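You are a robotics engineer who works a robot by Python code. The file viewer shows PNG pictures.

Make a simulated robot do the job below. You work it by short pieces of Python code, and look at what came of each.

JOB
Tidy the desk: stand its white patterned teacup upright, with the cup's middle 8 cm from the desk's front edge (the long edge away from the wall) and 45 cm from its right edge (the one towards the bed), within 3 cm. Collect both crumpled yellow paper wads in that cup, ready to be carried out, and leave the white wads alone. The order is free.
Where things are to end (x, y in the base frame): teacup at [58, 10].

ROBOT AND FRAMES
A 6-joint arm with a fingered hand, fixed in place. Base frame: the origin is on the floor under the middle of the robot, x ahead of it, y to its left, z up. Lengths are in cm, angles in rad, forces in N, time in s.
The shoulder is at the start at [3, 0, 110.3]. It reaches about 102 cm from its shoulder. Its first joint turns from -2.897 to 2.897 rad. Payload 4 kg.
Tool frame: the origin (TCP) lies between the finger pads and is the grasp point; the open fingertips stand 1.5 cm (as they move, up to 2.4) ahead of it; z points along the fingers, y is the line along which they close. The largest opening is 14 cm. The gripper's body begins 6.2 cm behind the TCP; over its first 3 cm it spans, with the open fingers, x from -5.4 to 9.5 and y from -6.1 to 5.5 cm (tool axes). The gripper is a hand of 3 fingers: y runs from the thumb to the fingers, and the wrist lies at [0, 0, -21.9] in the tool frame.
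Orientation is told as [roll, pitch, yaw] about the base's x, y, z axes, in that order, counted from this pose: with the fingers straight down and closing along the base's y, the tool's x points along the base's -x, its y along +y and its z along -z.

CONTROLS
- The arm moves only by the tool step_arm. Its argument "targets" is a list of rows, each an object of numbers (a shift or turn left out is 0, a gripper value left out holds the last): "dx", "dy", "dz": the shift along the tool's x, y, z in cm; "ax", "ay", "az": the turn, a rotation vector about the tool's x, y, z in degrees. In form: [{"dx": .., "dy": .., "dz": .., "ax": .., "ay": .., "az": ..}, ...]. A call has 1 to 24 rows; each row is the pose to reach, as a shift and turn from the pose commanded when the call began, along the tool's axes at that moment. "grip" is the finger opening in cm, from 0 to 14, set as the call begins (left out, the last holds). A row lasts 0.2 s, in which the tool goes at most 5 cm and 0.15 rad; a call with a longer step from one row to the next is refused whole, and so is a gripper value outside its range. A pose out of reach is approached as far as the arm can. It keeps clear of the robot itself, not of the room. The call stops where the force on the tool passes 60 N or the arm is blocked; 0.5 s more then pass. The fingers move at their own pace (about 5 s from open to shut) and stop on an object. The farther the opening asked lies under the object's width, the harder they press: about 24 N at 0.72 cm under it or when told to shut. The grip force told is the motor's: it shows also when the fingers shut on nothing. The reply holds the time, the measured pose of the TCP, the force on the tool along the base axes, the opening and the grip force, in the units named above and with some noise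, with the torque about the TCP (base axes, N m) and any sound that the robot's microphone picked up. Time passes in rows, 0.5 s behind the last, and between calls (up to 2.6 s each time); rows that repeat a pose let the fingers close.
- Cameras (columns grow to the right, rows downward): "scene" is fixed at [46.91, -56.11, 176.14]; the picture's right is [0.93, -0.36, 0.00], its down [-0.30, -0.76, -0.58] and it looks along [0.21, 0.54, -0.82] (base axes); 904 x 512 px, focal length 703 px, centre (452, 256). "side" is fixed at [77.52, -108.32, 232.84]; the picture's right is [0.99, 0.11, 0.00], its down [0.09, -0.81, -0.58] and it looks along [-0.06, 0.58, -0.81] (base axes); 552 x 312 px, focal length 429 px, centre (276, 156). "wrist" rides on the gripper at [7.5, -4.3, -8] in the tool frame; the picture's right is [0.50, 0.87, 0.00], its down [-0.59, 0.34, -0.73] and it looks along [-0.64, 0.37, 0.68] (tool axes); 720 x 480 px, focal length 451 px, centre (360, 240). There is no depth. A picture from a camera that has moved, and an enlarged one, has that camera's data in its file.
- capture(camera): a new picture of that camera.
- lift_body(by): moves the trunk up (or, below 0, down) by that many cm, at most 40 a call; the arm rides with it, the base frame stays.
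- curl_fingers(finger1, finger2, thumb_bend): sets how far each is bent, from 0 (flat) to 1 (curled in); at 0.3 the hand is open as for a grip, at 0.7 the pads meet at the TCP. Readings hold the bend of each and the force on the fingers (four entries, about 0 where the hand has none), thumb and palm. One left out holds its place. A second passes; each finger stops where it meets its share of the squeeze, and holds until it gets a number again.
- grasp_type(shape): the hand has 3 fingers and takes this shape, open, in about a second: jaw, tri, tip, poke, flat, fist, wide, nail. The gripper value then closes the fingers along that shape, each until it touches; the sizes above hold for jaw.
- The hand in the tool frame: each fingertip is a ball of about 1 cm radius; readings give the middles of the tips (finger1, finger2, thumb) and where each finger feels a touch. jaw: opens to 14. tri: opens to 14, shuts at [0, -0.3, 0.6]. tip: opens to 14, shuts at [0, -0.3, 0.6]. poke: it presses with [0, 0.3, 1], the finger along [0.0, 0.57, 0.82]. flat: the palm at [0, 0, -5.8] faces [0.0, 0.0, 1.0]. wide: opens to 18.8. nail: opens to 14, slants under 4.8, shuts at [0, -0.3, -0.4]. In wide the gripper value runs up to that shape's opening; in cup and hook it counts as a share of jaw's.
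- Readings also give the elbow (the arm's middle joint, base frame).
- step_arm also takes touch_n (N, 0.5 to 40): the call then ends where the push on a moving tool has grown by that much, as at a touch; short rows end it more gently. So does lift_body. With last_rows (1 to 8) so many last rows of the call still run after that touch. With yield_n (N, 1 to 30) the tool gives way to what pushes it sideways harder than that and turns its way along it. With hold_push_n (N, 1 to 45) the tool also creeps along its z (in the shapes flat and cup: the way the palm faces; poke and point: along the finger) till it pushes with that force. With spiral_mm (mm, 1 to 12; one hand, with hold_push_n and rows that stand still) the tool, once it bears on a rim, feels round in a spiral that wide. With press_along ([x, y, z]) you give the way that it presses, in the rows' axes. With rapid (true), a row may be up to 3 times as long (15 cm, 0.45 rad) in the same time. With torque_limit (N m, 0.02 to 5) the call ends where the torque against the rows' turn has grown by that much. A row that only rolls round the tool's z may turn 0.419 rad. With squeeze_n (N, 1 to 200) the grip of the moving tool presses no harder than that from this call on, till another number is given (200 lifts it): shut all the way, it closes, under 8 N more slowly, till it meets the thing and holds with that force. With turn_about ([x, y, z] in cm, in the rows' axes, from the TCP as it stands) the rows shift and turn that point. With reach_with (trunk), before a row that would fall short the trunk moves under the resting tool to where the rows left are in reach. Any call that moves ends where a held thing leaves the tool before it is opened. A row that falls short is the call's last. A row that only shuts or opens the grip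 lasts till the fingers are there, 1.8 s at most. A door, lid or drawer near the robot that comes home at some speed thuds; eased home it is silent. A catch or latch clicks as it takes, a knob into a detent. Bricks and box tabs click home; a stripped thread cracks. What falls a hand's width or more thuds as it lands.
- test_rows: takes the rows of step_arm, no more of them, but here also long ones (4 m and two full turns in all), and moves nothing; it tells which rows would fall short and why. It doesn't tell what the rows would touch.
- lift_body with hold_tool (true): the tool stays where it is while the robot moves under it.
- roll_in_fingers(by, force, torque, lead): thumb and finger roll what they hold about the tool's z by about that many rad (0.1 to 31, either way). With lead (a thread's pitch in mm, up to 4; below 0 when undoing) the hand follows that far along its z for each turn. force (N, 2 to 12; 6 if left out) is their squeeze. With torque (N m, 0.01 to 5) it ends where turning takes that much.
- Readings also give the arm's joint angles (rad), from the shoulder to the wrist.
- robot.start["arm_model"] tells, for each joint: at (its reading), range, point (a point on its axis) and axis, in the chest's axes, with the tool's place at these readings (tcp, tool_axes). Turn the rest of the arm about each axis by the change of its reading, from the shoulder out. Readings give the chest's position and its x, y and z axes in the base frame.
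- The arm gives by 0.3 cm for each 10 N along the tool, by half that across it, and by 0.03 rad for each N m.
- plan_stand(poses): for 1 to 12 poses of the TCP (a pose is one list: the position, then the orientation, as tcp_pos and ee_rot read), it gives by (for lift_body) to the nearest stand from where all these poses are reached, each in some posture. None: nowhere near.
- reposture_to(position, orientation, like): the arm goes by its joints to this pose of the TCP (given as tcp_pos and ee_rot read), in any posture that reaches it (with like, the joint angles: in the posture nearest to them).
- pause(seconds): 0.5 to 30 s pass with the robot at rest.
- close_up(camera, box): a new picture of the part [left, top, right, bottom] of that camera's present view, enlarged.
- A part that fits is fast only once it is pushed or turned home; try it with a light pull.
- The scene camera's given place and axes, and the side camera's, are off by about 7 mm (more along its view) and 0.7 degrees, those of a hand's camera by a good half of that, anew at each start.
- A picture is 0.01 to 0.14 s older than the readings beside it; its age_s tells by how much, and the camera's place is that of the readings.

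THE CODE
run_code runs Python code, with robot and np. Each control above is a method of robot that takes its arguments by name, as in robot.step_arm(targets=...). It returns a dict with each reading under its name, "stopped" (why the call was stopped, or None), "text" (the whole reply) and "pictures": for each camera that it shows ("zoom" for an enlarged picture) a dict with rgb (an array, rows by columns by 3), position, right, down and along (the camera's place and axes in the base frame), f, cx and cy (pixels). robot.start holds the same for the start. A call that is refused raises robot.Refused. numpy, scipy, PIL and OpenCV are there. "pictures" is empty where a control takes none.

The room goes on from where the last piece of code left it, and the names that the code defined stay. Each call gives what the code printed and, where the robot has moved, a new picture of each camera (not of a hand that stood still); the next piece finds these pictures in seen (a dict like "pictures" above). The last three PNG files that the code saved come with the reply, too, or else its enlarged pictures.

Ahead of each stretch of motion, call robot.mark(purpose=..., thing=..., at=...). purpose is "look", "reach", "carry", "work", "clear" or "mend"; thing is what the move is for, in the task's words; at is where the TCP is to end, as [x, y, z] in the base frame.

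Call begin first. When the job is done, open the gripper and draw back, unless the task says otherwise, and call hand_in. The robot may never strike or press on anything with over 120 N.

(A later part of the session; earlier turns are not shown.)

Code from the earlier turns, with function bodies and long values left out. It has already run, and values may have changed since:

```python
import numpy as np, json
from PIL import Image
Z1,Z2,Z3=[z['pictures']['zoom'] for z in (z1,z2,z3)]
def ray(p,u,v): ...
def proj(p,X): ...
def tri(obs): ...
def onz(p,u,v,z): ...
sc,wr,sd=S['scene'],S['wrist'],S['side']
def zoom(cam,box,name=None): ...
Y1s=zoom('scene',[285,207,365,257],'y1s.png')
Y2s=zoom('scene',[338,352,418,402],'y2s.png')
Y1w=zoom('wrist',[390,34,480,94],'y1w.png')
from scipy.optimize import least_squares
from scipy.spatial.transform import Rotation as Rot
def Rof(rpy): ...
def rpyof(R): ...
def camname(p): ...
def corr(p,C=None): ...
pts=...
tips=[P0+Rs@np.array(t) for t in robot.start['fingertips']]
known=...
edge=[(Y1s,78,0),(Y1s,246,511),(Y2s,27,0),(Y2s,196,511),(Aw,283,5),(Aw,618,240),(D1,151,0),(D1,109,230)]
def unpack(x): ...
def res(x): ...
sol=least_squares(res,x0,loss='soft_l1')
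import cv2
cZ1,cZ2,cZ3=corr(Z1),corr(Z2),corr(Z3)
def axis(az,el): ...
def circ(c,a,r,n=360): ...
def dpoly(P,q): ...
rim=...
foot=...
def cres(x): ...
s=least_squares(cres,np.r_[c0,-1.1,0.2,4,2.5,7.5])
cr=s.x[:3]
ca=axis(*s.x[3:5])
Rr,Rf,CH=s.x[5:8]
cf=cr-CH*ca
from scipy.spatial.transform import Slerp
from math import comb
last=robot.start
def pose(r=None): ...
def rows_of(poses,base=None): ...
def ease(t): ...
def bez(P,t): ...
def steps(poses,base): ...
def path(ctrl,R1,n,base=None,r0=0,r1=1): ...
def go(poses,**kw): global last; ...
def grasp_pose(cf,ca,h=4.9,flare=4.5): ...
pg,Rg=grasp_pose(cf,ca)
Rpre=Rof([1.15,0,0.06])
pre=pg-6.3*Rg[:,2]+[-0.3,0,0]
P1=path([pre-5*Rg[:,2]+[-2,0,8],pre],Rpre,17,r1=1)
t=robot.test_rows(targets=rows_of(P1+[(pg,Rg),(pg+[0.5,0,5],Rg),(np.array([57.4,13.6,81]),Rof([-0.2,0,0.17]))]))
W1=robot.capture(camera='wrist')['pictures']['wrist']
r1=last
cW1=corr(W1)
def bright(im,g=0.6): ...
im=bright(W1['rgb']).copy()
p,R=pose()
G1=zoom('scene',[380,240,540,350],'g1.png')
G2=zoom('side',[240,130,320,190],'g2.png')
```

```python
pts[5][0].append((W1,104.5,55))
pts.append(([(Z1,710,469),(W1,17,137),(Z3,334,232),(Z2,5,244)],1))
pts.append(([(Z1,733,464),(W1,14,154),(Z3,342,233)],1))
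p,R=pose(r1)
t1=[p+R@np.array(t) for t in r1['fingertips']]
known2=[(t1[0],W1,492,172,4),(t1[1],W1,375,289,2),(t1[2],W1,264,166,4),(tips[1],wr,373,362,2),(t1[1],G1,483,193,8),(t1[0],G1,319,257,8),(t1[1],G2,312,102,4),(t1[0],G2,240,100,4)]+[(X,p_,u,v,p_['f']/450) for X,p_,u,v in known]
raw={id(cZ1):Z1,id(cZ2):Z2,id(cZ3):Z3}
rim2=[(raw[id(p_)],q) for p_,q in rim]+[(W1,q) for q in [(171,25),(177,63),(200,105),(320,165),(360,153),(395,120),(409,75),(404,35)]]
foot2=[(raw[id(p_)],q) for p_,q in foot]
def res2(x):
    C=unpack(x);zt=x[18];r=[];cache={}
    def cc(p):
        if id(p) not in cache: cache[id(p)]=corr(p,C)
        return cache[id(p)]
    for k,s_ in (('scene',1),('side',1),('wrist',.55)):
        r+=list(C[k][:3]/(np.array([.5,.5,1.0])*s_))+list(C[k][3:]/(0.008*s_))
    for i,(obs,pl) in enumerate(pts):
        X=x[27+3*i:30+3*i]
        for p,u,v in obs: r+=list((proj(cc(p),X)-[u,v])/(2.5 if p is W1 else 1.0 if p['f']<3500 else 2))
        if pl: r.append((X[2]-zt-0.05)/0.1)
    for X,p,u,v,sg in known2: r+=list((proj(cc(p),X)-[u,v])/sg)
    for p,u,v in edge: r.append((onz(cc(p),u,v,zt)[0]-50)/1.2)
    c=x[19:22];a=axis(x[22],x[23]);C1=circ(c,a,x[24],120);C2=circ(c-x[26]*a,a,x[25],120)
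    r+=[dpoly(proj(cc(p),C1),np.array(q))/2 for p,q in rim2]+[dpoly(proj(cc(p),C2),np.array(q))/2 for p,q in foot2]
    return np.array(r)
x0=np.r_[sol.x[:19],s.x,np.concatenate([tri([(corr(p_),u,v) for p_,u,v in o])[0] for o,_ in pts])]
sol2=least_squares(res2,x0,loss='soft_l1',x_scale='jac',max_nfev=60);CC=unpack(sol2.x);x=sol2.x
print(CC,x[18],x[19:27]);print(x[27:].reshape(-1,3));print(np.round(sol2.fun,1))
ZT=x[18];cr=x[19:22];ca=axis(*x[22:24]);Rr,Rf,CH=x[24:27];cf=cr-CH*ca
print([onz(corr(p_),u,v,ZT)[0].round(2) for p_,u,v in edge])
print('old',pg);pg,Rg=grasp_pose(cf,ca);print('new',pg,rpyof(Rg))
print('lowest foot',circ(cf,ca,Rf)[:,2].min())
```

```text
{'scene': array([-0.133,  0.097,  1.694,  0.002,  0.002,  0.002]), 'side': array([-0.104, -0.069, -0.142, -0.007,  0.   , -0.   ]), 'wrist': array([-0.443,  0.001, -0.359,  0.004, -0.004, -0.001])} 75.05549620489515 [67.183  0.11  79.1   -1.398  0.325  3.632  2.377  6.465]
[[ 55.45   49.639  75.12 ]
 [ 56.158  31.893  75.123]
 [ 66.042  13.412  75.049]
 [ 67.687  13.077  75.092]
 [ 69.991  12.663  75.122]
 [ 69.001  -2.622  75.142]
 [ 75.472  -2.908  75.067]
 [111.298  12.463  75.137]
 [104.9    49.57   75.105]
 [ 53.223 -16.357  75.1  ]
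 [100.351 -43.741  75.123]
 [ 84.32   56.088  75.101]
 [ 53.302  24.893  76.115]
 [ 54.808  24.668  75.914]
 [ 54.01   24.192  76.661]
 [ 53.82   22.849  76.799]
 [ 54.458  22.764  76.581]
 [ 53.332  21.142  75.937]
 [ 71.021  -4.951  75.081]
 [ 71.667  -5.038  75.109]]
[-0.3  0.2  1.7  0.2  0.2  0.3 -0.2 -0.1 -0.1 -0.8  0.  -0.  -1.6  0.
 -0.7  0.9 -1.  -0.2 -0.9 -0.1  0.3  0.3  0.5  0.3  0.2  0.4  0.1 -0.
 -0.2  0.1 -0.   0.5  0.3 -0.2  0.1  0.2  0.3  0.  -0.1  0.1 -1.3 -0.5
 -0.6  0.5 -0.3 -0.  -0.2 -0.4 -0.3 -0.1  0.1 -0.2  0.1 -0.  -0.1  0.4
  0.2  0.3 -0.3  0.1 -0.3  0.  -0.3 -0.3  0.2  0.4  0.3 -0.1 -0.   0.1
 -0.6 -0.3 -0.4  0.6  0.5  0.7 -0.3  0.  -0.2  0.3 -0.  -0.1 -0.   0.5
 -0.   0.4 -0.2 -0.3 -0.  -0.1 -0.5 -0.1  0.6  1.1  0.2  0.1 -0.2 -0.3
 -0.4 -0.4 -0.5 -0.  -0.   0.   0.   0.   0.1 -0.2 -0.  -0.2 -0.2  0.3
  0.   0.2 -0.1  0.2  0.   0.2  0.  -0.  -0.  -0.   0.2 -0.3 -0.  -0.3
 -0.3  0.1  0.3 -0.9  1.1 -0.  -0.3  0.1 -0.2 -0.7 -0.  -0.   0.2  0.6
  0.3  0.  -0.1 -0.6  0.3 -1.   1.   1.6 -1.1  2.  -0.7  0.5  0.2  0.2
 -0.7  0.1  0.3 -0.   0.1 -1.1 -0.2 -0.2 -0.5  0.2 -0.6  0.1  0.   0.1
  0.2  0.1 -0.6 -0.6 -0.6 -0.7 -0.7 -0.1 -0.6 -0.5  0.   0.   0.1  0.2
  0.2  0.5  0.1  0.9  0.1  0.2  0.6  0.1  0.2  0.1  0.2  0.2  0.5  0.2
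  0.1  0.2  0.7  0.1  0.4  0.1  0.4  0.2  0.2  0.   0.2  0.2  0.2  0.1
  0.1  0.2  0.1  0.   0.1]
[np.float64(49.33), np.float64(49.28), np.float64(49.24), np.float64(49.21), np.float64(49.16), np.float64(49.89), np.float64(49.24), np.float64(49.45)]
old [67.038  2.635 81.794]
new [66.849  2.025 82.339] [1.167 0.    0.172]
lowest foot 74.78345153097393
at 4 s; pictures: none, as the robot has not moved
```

```python
pg,Rg=grasp_pose(cf,ca,h=4.7)
Rg2=Rof([1.167,0,0.16])
robot.mark(purpose='reach',thing='white patterned teacup',at=[float(v) for v in pg])
go(path([pg],Rg2,7),grip=3.5)
```

```text
t: 5.6
tcp_pos: [66.69, 2.02, 82.22]
ee_rot: [1.166, 0.005, 0.157]
wrist_force: [0.0, 0.0, 0.0]
moment: [0.05, 0.0, 0.0]
gripper_width: 3.48
grip_force: 0.0
shape: jaw
bend: [0.6, 0.6, 0.6]
finger forces: [0.0, 0.0, 0.1, 0.1, 0.1, 0.0]
fingertips: [[2.4, 1.36, 0.59], [-2.38, 1.38, 0.55], [0.01, -2.77, 0.47]]
joint angles: [0.26, 1.436, 0.0, 2.375, 1.131, 1.955, -1.738]
elbow: [37.58, -9.3, 115.09]
joints allow a turn about the tool's z of: [4.712, -1.222]
trunk travel left (down, up): [-10.2, 48.8]
chest position: [0.1, 0.05, 110.29]
chest axes: [[1.0, 0.0, -0.0002], [0.0, 1.0, 0.0], [0.0002, 0.0, 1.0]]
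at 6 s; pictures: scene, wrist, side
```

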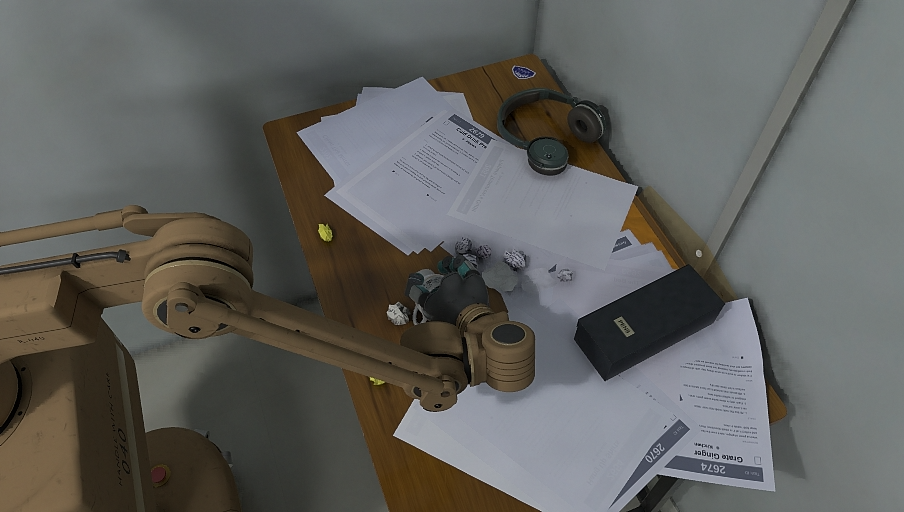

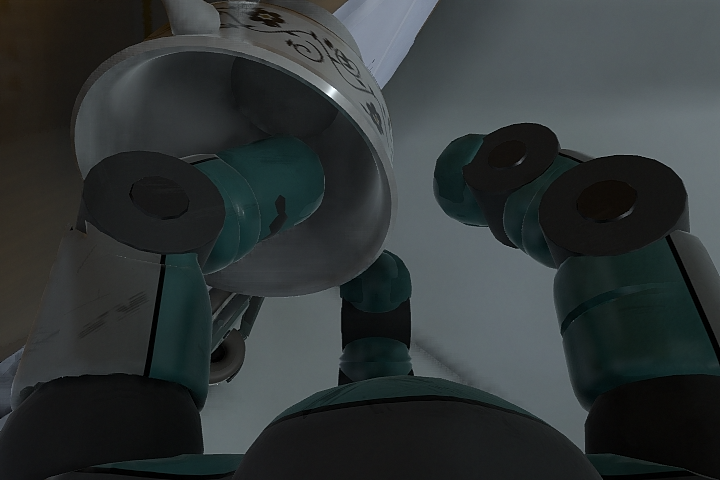

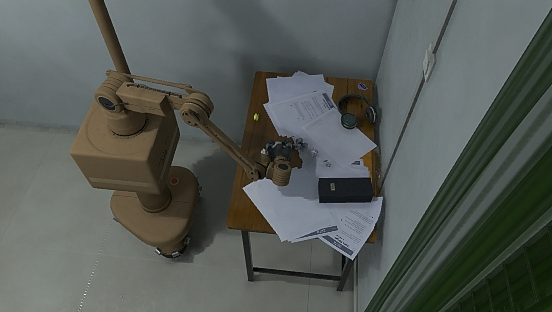

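```python
W2=seen['wrist'];r2=last
last=robot.step_arm(targets=[{}],grip=0,squeeze_n=20);print(last['text'])
W3=robot.capture(camera='wrist')['pictures']['wrist']
def ov(W,cr,ca,name,sc_=1.5):
    c=corr(W);im=bright(W['rgb']).copy()
    cv2.polylines(im,[proj(c,circ(cr,ca,Rr)).astype(np.int32)],True,(255,0,0),1)
    cv2.polylines(im,[proj(c,circ(cr-CH*ca,ca,Rf)).astype(np.int32)],True,(0,255,0),1)
    Image.fromarray(cv2.resize(im,None,fx=sc_,fy=sc_)).save(name)
ov(W2,cr,ca,'w2.png',1);ov(W3,cr,ca,'w3.png',1)
```

```text
t: 7.7
tcp_pos: [66.71, 2.0, 82.22]
ee_rot: [1.166, 0.005, 0.155]
wrist_force: [0.0, 0.1, -0.1]
mean force: [0.16, -0.12, 0.23]
moment: [0.0, -0.02, 0.02]
gripper_width: 1.04
grip_force: 20.0
shape: jaw
bend: [0.71, 0.71, 0.69]
finger forces: [13.5, 12.3, 0.0, 0.0, 21.4, 0.0]
fingertips: [[0.93, 0.36, 0.59], [-1.02, 0.64, 0.46], [-0.07, -1.13, 0.44]]
touch: [[0.78, -0.2, 0.48], [-0.67, -0.12, 0.56], [0.14, -0.39, 0.48]]
joint angles: [0.26, 1.436, 0.0, 2.374, 1.131, 1.955, -1.738]
elbow: [37.58, -9.3, 115.09]
joints allow a turn about the tool's z of: [4.712, -1.222]
trunk travel left (down, up): [-10.2, 48.8]
chest position: [0.11, 0.05, 110.29]
chest axes: [[1.0, 0.0, -0.0004], [0.0, 1.0, 0.0], [0.0004, 0.0, 1.0]]
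at 8 s; pictures: scene, wrist, side, w2.png, w3.png
```

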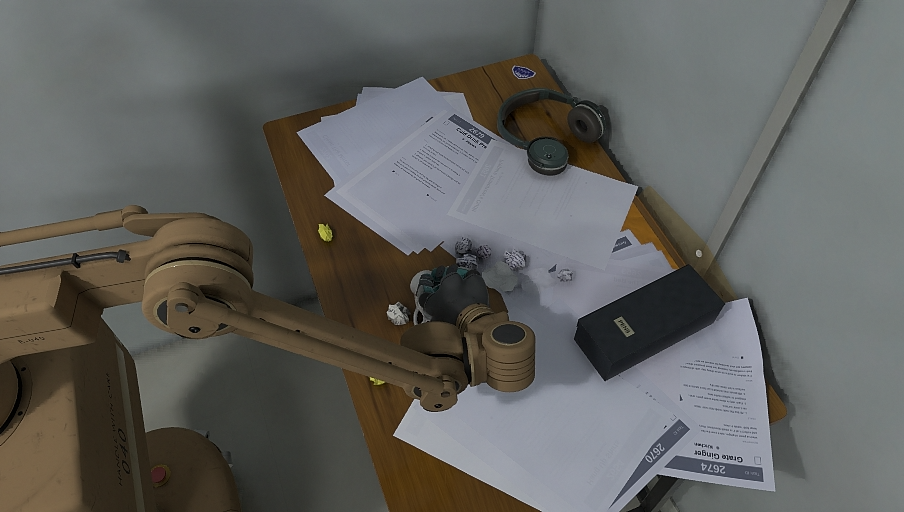

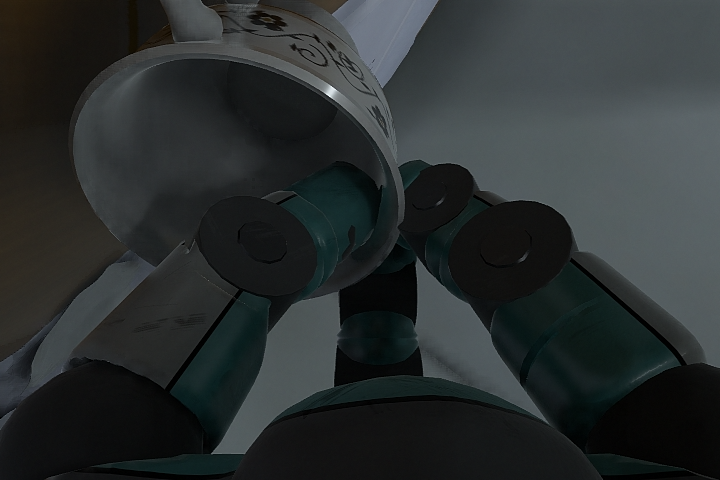

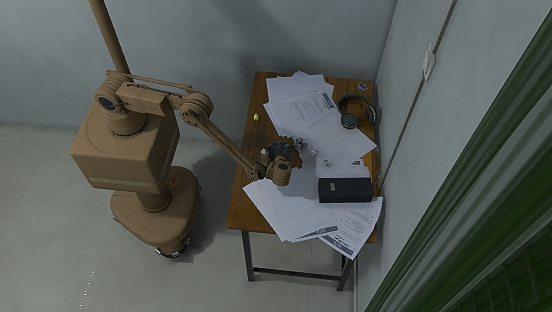

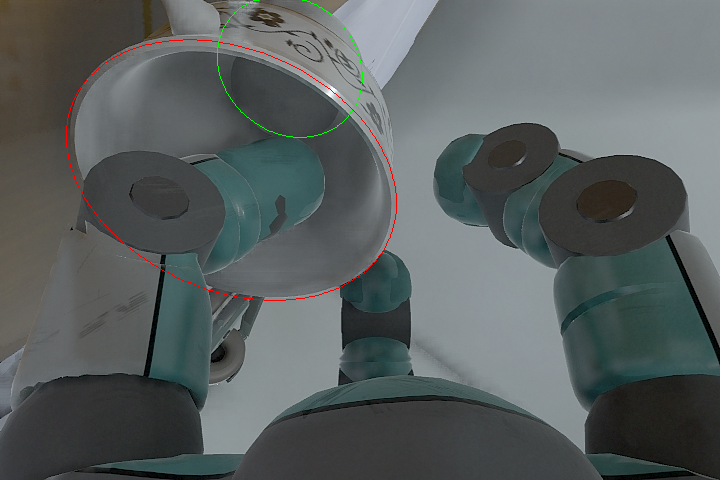

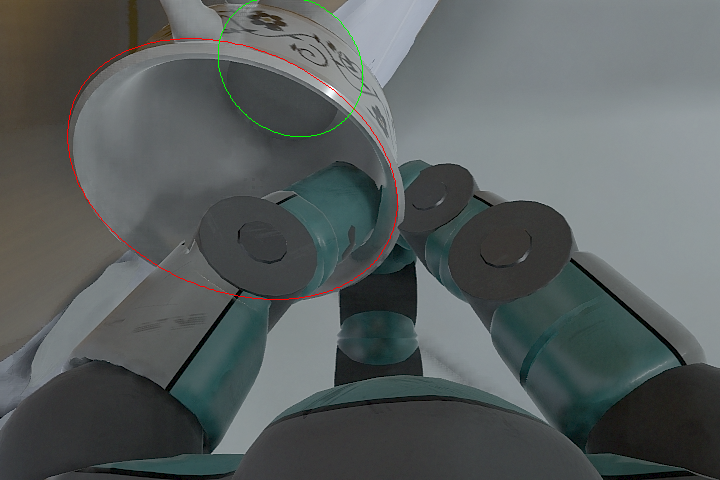

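```python
p,R=pose()
a_t=R.T@ca;cf_t=R.T@(cf-p)
cZ1,cZ2,cZ3=corr(Z1),corr(Z2),corr(Z3)
hd=tri([(cZ1,385,428),(cZ2,208,76),(cZ3,244,177)])[0];ww=tri([(cZ1,273,362),(cZ2,350,55),(cZ3,223,145)])[0]
hdir=hd-cf;hdir-=ca*(hdir@ca);hdir/=np.linalg.norm(hdir)
cloud=np.vstack([circ(cf+h*ca,ca,r,24) for h,r in [(0,2.4),(2.4,2.7),(3.6,3.4),(5,3.5),(6.5,3.65)]]+[[cf+h*ca+r*hdir for h,r in [(2.6,3.4),(3.5,4.9),(4.5,5.9),(5.5,6.1),(6.3,5.2)]]])
cloud_t=(cloud-p)@R
def upright(R,a_t):
    a=R@a_t;v=np.cross(a,[0,0,1.]);return Rot.from_rotvec(v/np.linalg.norm(v)*np.arccos(a[2])).as_matrix()@R
Ru=upright(R,a_t);pu=np.array([58,10,ZT+3.0])-Ru@cf_t;print(pu,rpyof(Ru),ww)
P2=path([p+[0.5,0.5,8],pu+[2,-1,5],pu],Ru,20,r0=0.15,r1=0.95)
print(steps(P2,pose()))
for q,Q in P2:
    c=cloud_t@Q.T+q;print(q,round(c[:,2].min(),2),round(np.linalg.norm(c-ww,axis=1).min(),2))
print('start',np.linalg.norm(cloud-ww,axis=1).min())
t=robot.test_rows(targets=rows_of(P2));print(t['text'])
if 'every row' in t['text']:
    robot.mark(purpose='carry',thing='white patterned teacup',at=[float(v) for v in pu-[0,0,3]])
    go(P2)
```

```text
[57.247 13.5   83.676] [-0.08  -0.015  0.162] [60.507  2.398 75.895]
(np.float64(1.3028234912559902), 0.09713971948251664)
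[66.732  2.066 82.884] 75.43 2.58
[66.706  2.208 83.64 ] 76.19 2.71
[66.603  2.453 84.438] 76.98 2.98
[66.402  2.821 85.228] 77.76 3.23
[66.088  3.325 85.965] 78.25 3.86
[65.655  3.966 86.611] 78.69 4.42
[65.105  4.734 87.136] 79.06 4.92
[64.451  5.61  87.52 ] 79.34 5.41
[63.713  6.564 87.75 ] 79.55 5.9
[62.916  7.562 87.823] 79.68 6.04
[62.09   8.566 87.744] 79.73 6.08
[61.265  9.538 87.526] 79.71 6.1
[60.472 10.441 87.188] 79.64 6.16
[59.738 11.246 86.751] 79.52 6.22
[59.083 11.931 86.244] 79.37 6.24
[58.521 12.485 85.695] 79.2 6.22
[58.061 12.905 85.134] 79.02 6.17
[57.7   13.202 84.592] 78.84 6.08
[57.433 13.392 84.097] 78.48 6.03
[57.247 13.5   83.676] 78.06 6.02
start 2.5863103562554173
every row is in reach
fingertips at the last pose, as now bent (base frame): [[56.4, 13.9, 83.2], [58.2, 14.3, 83.3], [57.5, 12.4, 83.4]]
t: 12.2
tcp_pos: [57.46, 13.48, 83.63]
ee_rot: [-0.074, -0.017, 0.167]
wrist_force: [0.2, 0.5, -1.7]
moment: [0.04, 0.05, 0.04]
gripper_width: 1.05
grip_force: 20.5
shape: jaw
bend: [0.72, 0.72, 0.68]
finger forces: [13.8, 13.9, 0.0, 0.0, 22.4, 0.1]
fingertips: [[0.93, 0.36, 0.59], [-0.81, 0.51, 0.53], [-0.07, -1.13, 0.44]]
touch: [[0.81, -0.19, 0.48], [-0.72, -0.05, 0.5], [0.05, -0.33, 0.53]]
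joint angles: [-0.274, 0.862, 0.0, 2.574, -0.075, 1.56, -1.463]
elbow: [29.79, 7.28, 133.94]
joints allow a turn about the tool's z of: [4.363, -1.396]
trunk travel left (down, up): [-10.2, 48.8]
chest position: [0.1, 0.06, 110.29]
chest axes: [[1.0, 0.0, -0.0003], [0.0, 1.0, -0.0001], [0.0003, 0.0001, 1.0]]
at 12 s; pictures: scene, wrist, side
```

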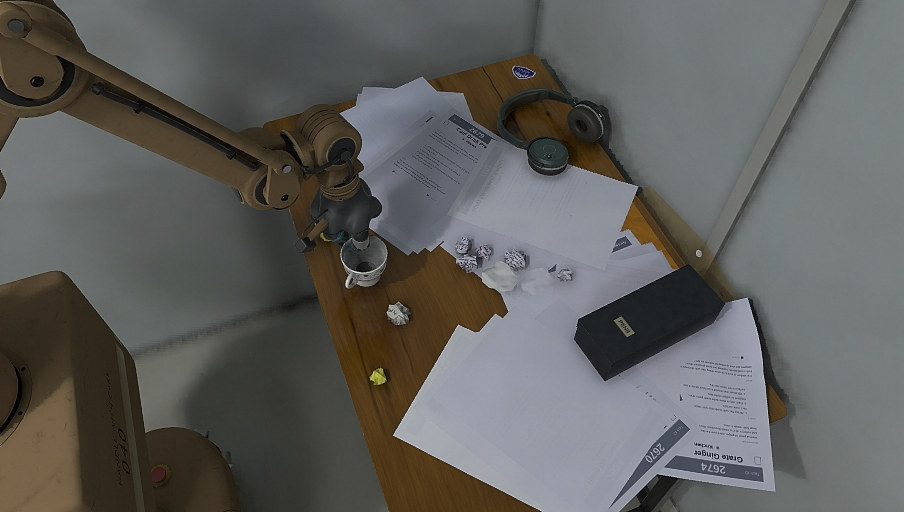

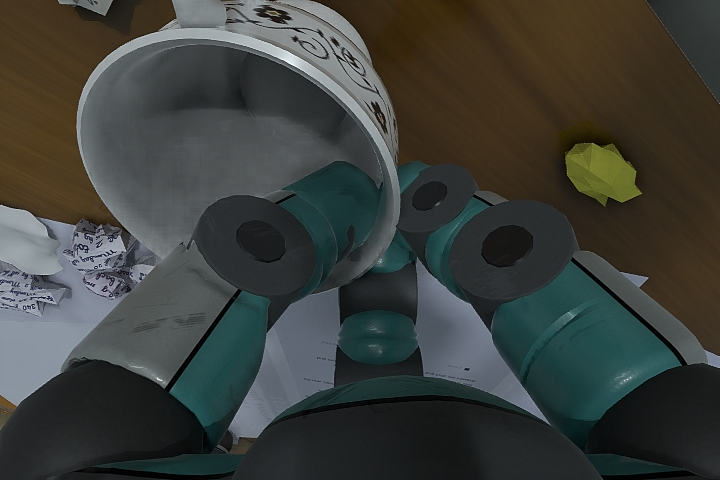

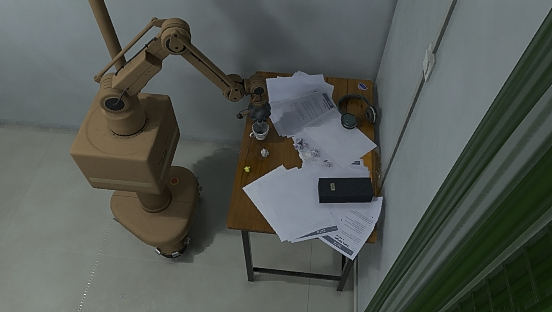

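```python
W4=robot.capture(camera='wrist')['pictures']['wrist'];r4=last
K1=zoom('scene',[300,215,430,305]);K2=zoom('side',[230,108,290,152])
p,R=pose();a4=R@a_t;cr4=p+R@cf_t+CH*a4
rp=[(corr(W4),q) for q in [(76,128),(83,90),(110,53),(150,33),(190,28),(250,37),(310,63),(355,100),(385,145),(400,195),(393,238),(370,272),(330,291),(85,170),(110,213),(150,253)]]
def rimfit(rp,c0,a0):
    def f(x):
        a=np.array([x[3],x[4],1.]);a/=np.linalg.norm(a);C=circ(x[:3],a,Rr)
        return [dpoly(proj(p_,C),np.array(q)) for p_,q in rp]
    s_=least_squares(f,np.r_[c0,a0[:2]/a0[2]]);a=np.array([*s_.x[3:],1.]);a/=np.linalg.norm(a);print(np.round(s_.fun,1));return s_.x[:3],a
print(cr4,a4);cr4,a4=rimfit(rp,cr4,a4);print(cr4,a4)
ov(W4,cr4,a4,'w4.png',1);ov(K1,cr4,a4,'k1.png',1);ov(K2,cr4,a4,'k2.png',1)
```

```text
[58.23   9.979 84.455] [-0.001 -0.006  1.   ]
[0.  0.4 0.4 0.4 0.3 0.6 0.5 0.5 0.9 0.1 0.1 1.3 1.4 0.1 0.2 0.6]
[57.801  9.814 84.599] [ 0.003 -0.071  0.997]
at 12 s; pictures: w4.png, k1.png, k2.png
```

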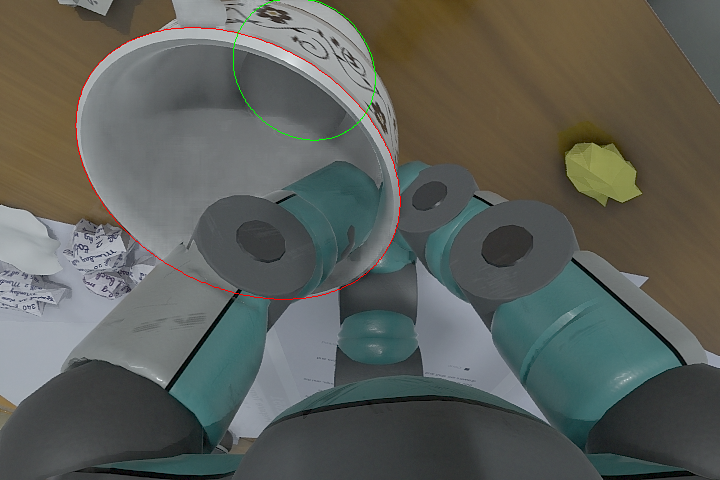

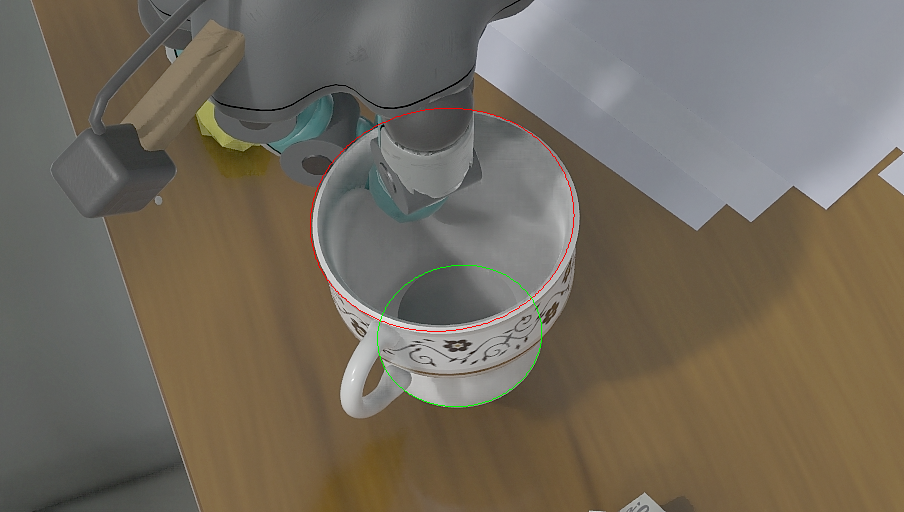

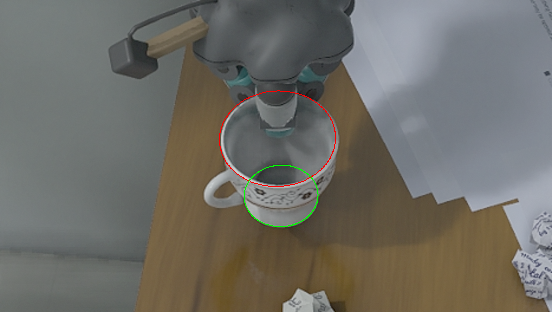

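```python
p,R=pose();a_t=R.T@a4;cf_t=R.T@(cr4-CH*a4-p)
Ru=upright(R,a_t);pd=np.array([57.85,10,ZT])-Ru@cf_t;print(pd,rpyof(Ru))
P3=path([pd+[0,0,0.6]],Ru,5)+[(pd+[0,0,d],Ru) for d in (0.35,0.1,-0.1,-0.3,-0.5,-0.7)]
robot.mark(purpose='carry',thing='white patterned teacup',at=[float(v) for v in pd])
go(P3,touch_n=2.0)
W5=robot.capture(camera='wrist')['pictures']['wrist']
K1=zoom('scene',[300,215,430,305])
p,R=pose();a5=R@a_t;cr5=p+R@cf_t+CH*a5;print(cr5,a5,cr5-CH*a5)
ov(W5,cr5,a5,'w5.png',1);ov(K1,cr5,a5,'k1.png',1)
```

```text
[57.512 13.588 80.293] [-0.145 -0.008  0.168]
t: 14.6
tcp_pos: [57.34, 13.67, 80.65]
ee_rot: [-0.15, -0.012, 0.167]
wrist_force: [-0.5, 0.0, -0.6]
moment: [0.02, 0.04, 0.0]
gripper_width: 1.02
grip_force: 19.8
shape: jaw
bend: [0.72, 0.72, 0.69]
finger forces: [14.0, 13.6, 0.1, 0.0, 22.5, 0.1]
fingertips: [[0.93, 0.36, 0.59], [-0.81, 0.51, 0.53], [-0.07, -1.13, 0.44]]
touch: [[0.82, -0.24, 0.55], [-0.67, -0.08, 0.53], [0.02, -0.45, 0.49]]
joint angles: [-0.304, 0.948, 0.0, 2.627, -0.148, 1.58, -1.433]
elbow: [31.44, 8.65, 131.46]
joints allow a turn about the tool's z of: [4.363, -1.571]
trunk travel left (down, up): [-10.2, 48.8]
chest position: [0.11, 0.06, 110.28]
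chest axes: [[1.0, 0.0, -0.0003], [0.0, 1.0, -0.0001], [0.0003, 0.0001, 1.0]]
stopped in row 9: the force on the tool changed by as much as was asked; the commanded pose now lies on the row's line, as far along as the tool got
[57.669 10.088 81.896] [-0.005  0.005  1.   ] [57.701 10.058 75.431]
at 15 s; pictures: scene, wrist, side, w5.png, k1.png
```

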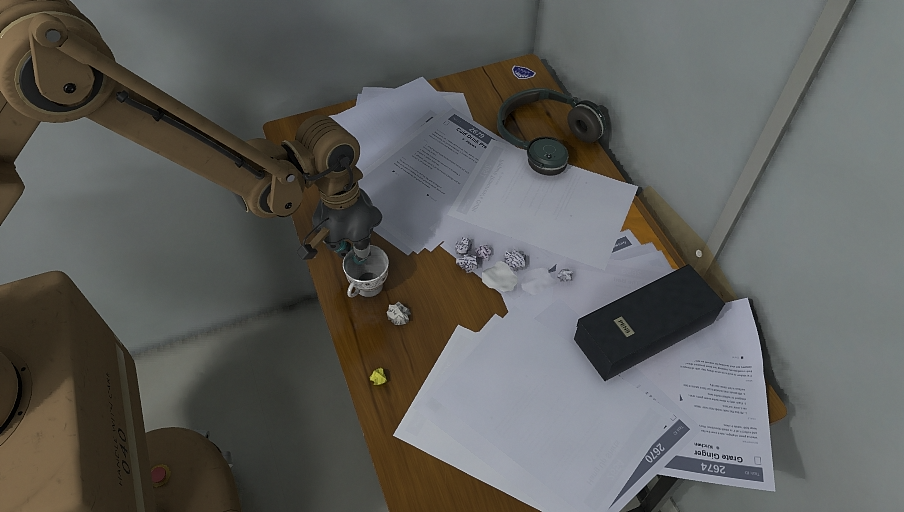

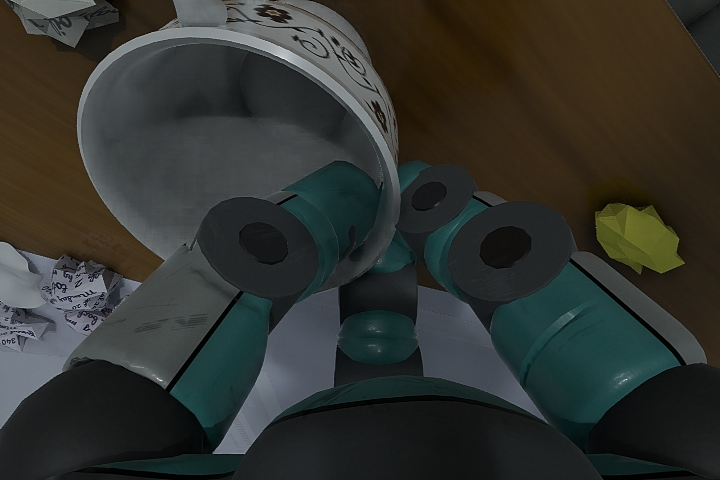

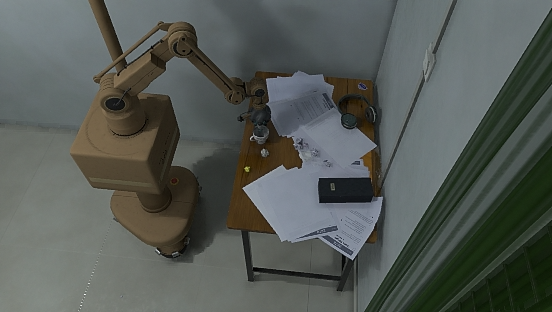

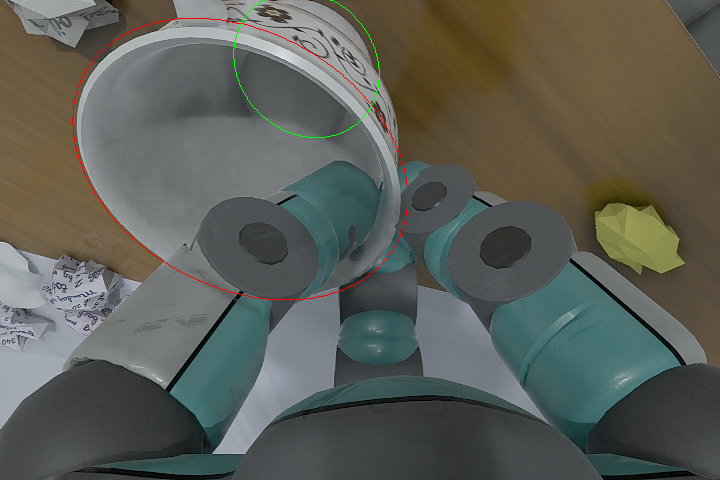

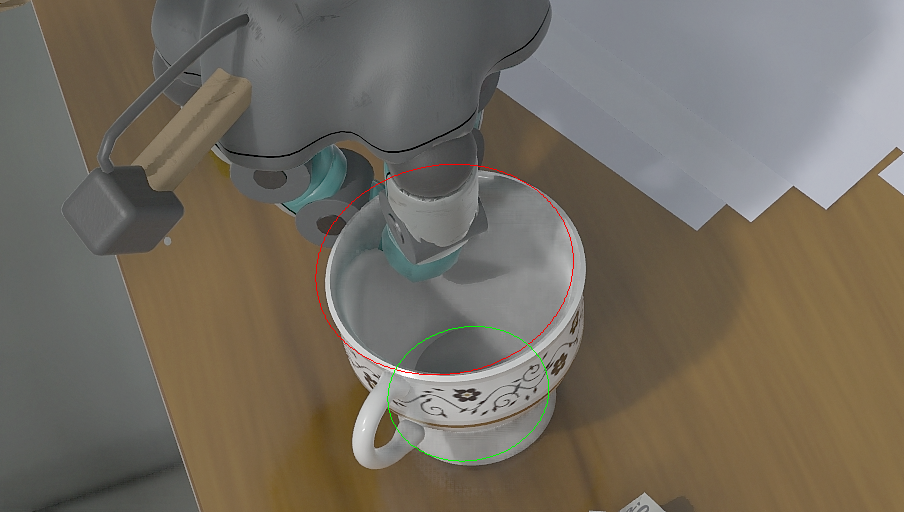

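```python
Y1c=zoom('wrist',[560,185,720,292],'y1c.png')
Y2d=zoom('side',[222,155,272,183],'y2d.png')
print(tri([(corr(Y1s),455,265),(corr(Y1w),362,240),(corr(W4),602,173),(corr(W5),638,238)]))
print(onz(corr(Y2s),457,253,ZT+1.0),onz(corr(Z3),131,230,ZT+1.0))
for z in (ZT+0.9,):
    print([onz(corr(Y2s),u,v,z)[:2].round(2).tolist() for u,v in [(480,160),(502,176),(532,255),(545,296),(460,338),(407,334),(374,287),(369,260),(405,197)]])
    print([onz(corr(Y1w),u,v,z)[:2].round(2).tolist() for u,v in [(212,196),(278,132),(374,125),(446,178),(483,215),(521,281),(432,362),(303,315),(250,267)]])
```

```text
(array([53.979, 22.908, 75.802]), [0.05, 0.03, 0.04, 0.06])
[54.028 -7.116 76.055] [53.954 -7.206 76.055]
[[54.84, -5.73], [55.06, -6.11], [55.07, -7.51], [55.04, -8.22], [53.65, -8.4], [52.93, -8.05], [52.71, -7.14], [52.77, -6.69], [53.59, -5.9]]
[[54.41, 20.9], [53.33, 21.14], [52.67, 22.12], [52.76, 23.3], [52.91, 24.0], [53.36, 24.96], [54.8, 24.65], [55.11, 22.82], [54.93, 21.86]]
at 15 s; pictures: y1c.png, y2d.png
```

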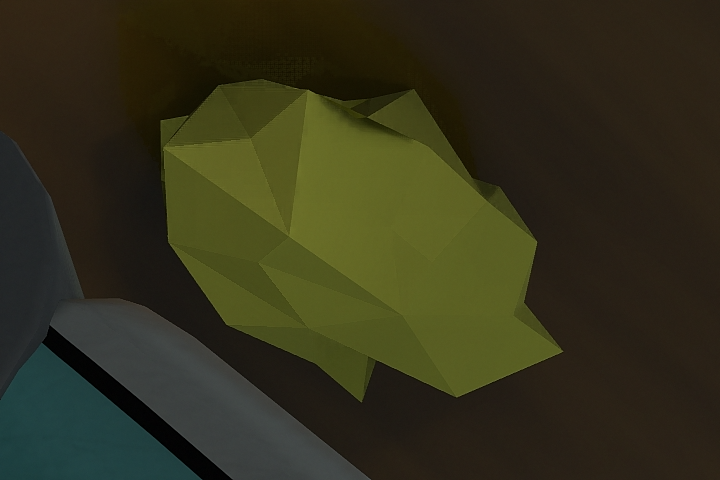

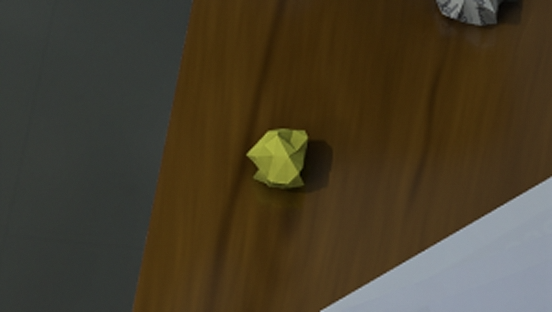

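```python
p,R=pose()
robot.mark(purpose='clear',thing='white patterned teacup',at=[float(v) for v in p])
last=robot.step_arm(targets=[{}],grip=3.5);print(last['text'])
cupc=np.array([57.9,10.0,ZT]);up=np.array([0,0,1.])
cupcloud=np.vstack([circ(cupc+h*up,up,r,48) for h,r in [(2.4,2.6),(3.6,3.3),(4.5,3.4),(5.5,3.45),(6.4,3.5)]])
def hand_pts(rho):
    out=[]
    for az in (30,150,270):
        d=np.array([np.cos(np.radians(az)),np.sin(np.radians(az)),0])
        for r,z in [(rho,0.6),(rho+0.8,-0.2),(rho+1.6,-1.0),(rho+2.3,-2.0),(rho+2,-4),(4.5,-6.5)]: out.append(d*r+[0,0,z])
    return np.array(out+[[8.5,-4.8,-7.5]])
def clear(P,rho): return [round(float(np.linalg.norm((hand_pts(rho)@Q.T+q)[:,None]-cupcloud[None],axis=2).min())-1.15,1) for q,Q in P]
p,R=pose()
w1=np.array([53.9,22.85,76.8]);Rw=Rof([0,0,-1.52])
P4=path([p+[0,0,8],p+[0,1,9],w1+[0,0,9],w1+[0,0,5],w1],Rw,21,r0=0.12,r1=0.88)
print(steps(P4,pose()),clear(P4,2.75),clear(P4,3.6))
print(robot.test_rows(targets=rows_of(P4))['text'])
K1=zoom('scene',[300,215,430,305]);ov(K1,cupc+CH*up,up,'k1.png',1)
print([robot.capture(camera='side').get('tcp_pos') for i in range(4)])
```

```text
t: 16.1
tcp_pos: [57.37, 13.69, 80.6]
ee_rot: [-0.15, -0.012, 0.167]
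wrist_force: [-0.8, 0.4, -0.5]
mean force: [-0.09, -0.06, 0.12]
moment: [0.01, 0.02, 0.01]
gripper_width: 3.53
grip_force: 0.2
shape: jaw
bend: [0.6, 0.6, 0.6]
finger forces: [0.0, 0.0, 0.1, 0.0, 0.0, 0.0]
fingertips: [[2.52, 1.36, 0.57], [-2.55, 1.4, 0.6], [0.0, -2.84, 0.45]]
joint angles: [-0.304, 0.949, 0.0, 2.627, -0.148, 1.58, -1.433]
elbow: [31.21, 9.14, 131.61]
joints allow a turn about the tool's z of: [4.363, -1.571]
trunk travel left (down, up): [-10.2, 48.8]
chest position: [0.1, 0.07, 110.29]
chest axes: [[1.0, 0.0, -0.0003], [0.0, 1.0, -0.0001], [0.0003, 0.0001, 1.0]]
(np.float64(1.2793615509006893), 0.13239084361856338) [0.9, 1.0, 1.5, 2.4, 3.2, 3.8, 4.1, 4.3, 4.4, 4.7, 5.2, 5.3, 5.3, 5.2, 4.8, 4.4, 4.0, 4.0, 4.1, 4.2, 4.2] [1.6, 1.6, 2.1, 2.9, 3.6, 4.1, 4.2, 4.3, 4.4, 4.6, 5.1, 5.0, 5.0, 4.8, 4.3, 3.8, 3.3, 3.2, 3.3, 3.4, 3.4]
every row is in reach
fingertips at the last pose, as now bent (base frame): [[55.2, 25.4, 76.3], [55.4, 20.4, 76.2], [51.1, 22.7, 76.3]]
[None, None, None, None]
at 16 s; pictures: scene, wrist, side, k1.png
```

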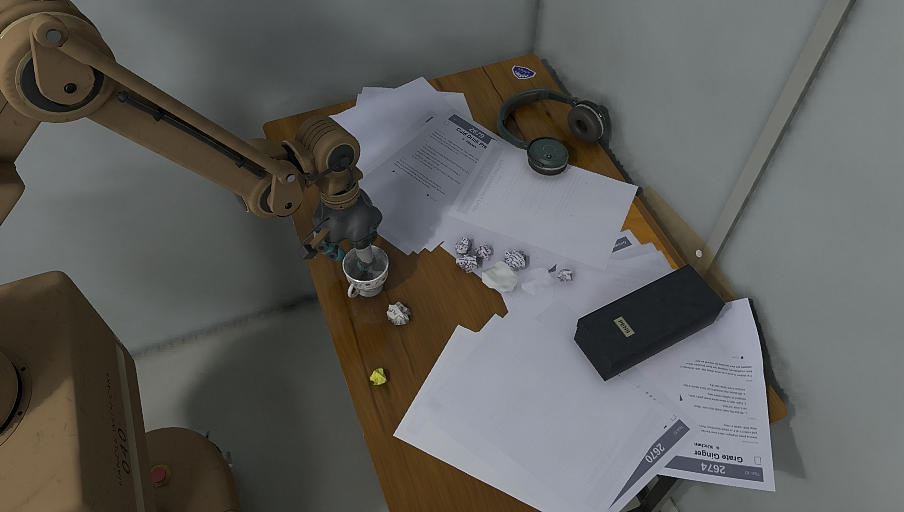

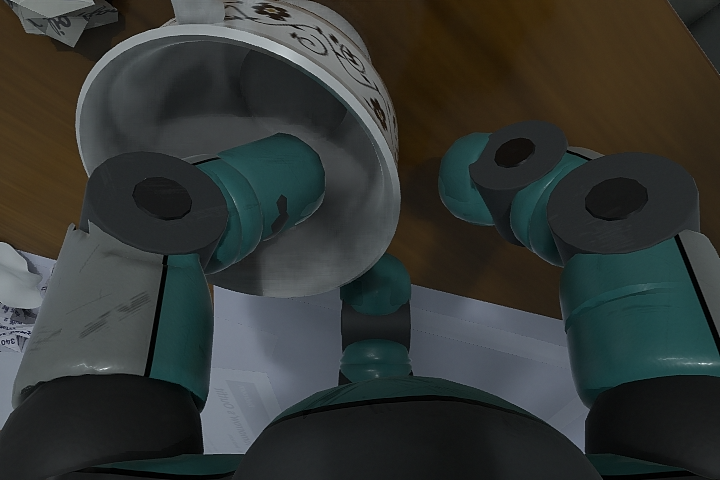

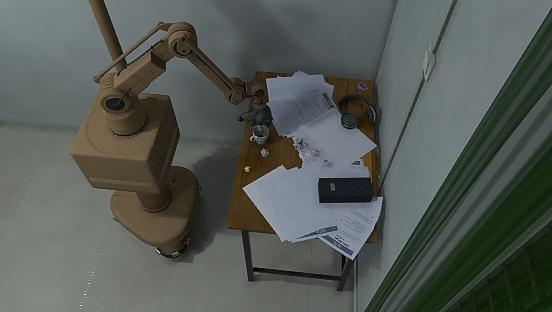

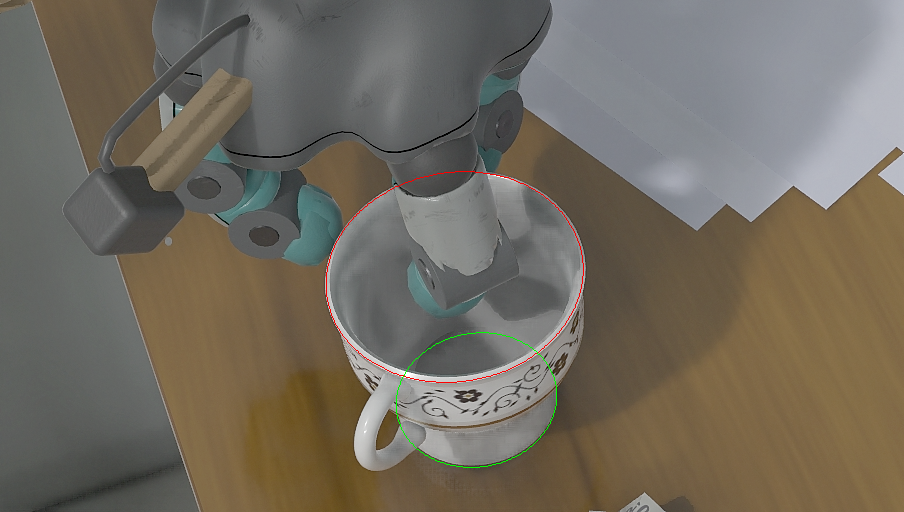

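```python
robot.mark(purpose='reach',thing='crumpled yellow paper wad',at=[float(v) for v in w1])
go(P4,grip=5.0)
L1=zoom('scene',[270,190,390,270],'l1.png')
```

```text
t: 20.7
tcp_pos: [53.97, 22.76, 76.82]
ee_rot: [-0.006, -0.001, -1.521]
wrist_force: [0.0, -0.4, 1.6]
moment: [-0.03, -0.02, 0.0]
gripper_width: 4.95
grip_force: 0.1
shape: jaw
bend: [0.56, 0.56, 0.56]
finger forces: [0.0, 0.6, 0.0, 0.0, 0.2, 0.1]
fingertips: [[2.99, 1.77, 0.56], [-3.07, 1.75, 0.62], [0.08, -3.52, 0.54]]
touch: [-, [-2.52, 2.14, 1.73], -]
joint angles: [-0.421, 1.033, 0.0, 2.69, 0.0, 1.576, 0.374]
elbow: [31.44, 12.78, 128.98]
joints allow a turn about the tool's z of: [2.618, -3.316]
trunk travel left (down, up): [-10.2, 48.8]
chest position: [0.11, 0.07, 110.29]
chest axes: [[1.0, 0.0, -0.0004], [0.0, 1.0, -0.0002], [0.0004, 0.0002, 1.0]]
at 21 s; pictures: scene, wrist, side, l1.png
```

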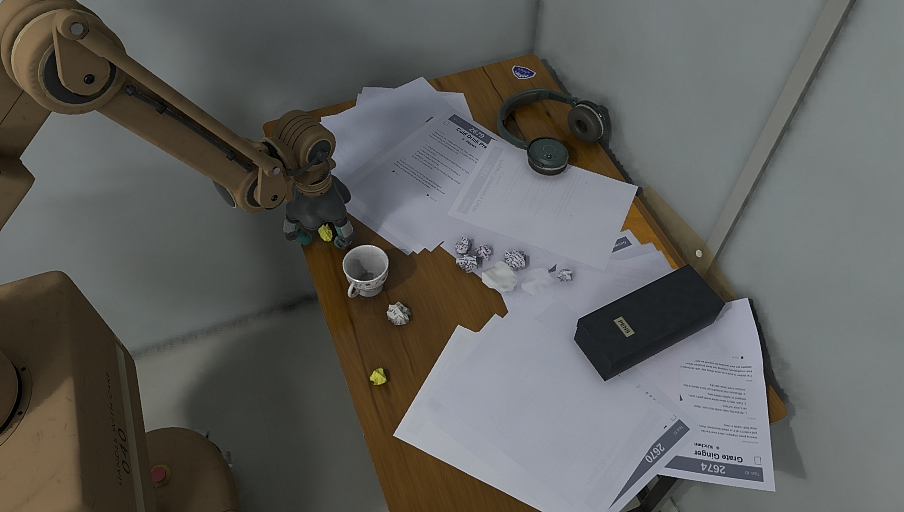

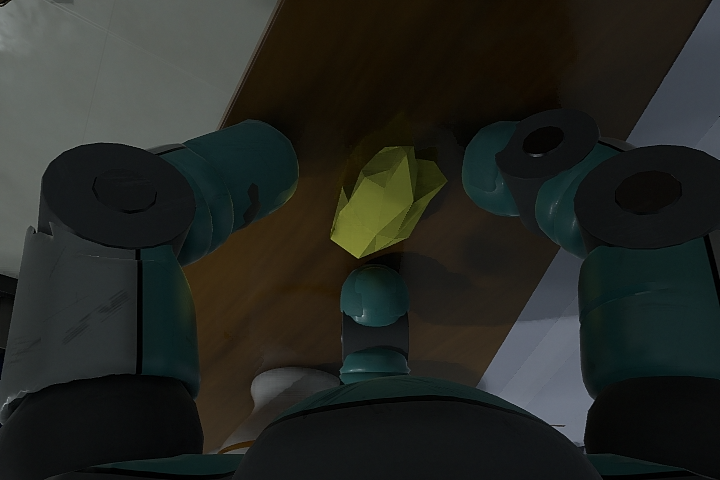

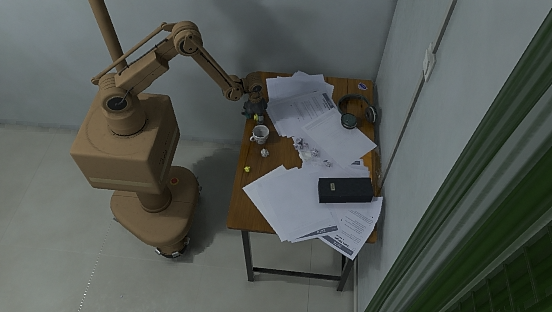

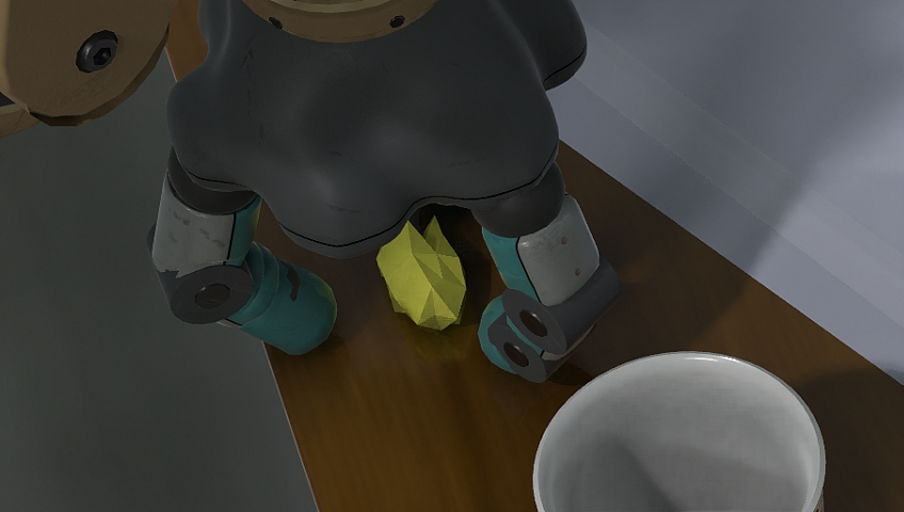

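```python
last=robot.step_arm(targets=[{'dz':-0.05}],grip=0,squeeze_n=8);print(last['text'])
L1=zoom('scene',[270,190,390,270],'l1.png')
```

```text
t: 22.6
tcp_pos: [53.95, 22.74, 76.87]
ee_rot: [-0.006, -0.001, -1.521]
wrist_force: [-0.1, 0.0, 4.5]
moment: [0.02, -0.02, 0.02]
gripper_width: 2.45
grip_force: 8.5
shape: jaw
bend: [0.7, 0.71, 0.63]
finger forces: [6.0, 4.4, 0.1, 0.1, 9.2, 0.0]
fingertips: [[1.79, 1.0, 0.43], [-1.59, 0.88, 0.37], [0.0, -2.23, 0.46]]
touch: [[1.63, 0.37, 1.07], [-1.25, 0.21, 0.95], [0.04, -1.44, 0.7]]
joint angles: [-0.421, 1.03, 0.0, 2.688, 0.0, 1.576, 0.374]
elbow: [31.32, 12.79, 129.15]
joints allow a turn about the tool's z of: [2.618, -3.316]
trunk travel left (down, up): [-10.2, 48.8]
chest position: [0.08, 0.06, 110.28]
chest axes: [[1.0, 0.0, 0.0], [0.0, 1.0, -0.0001], [0.0, 0.0001, 1.0]]
at 23 s; pictures: scene, wrist, side, l1.png
```

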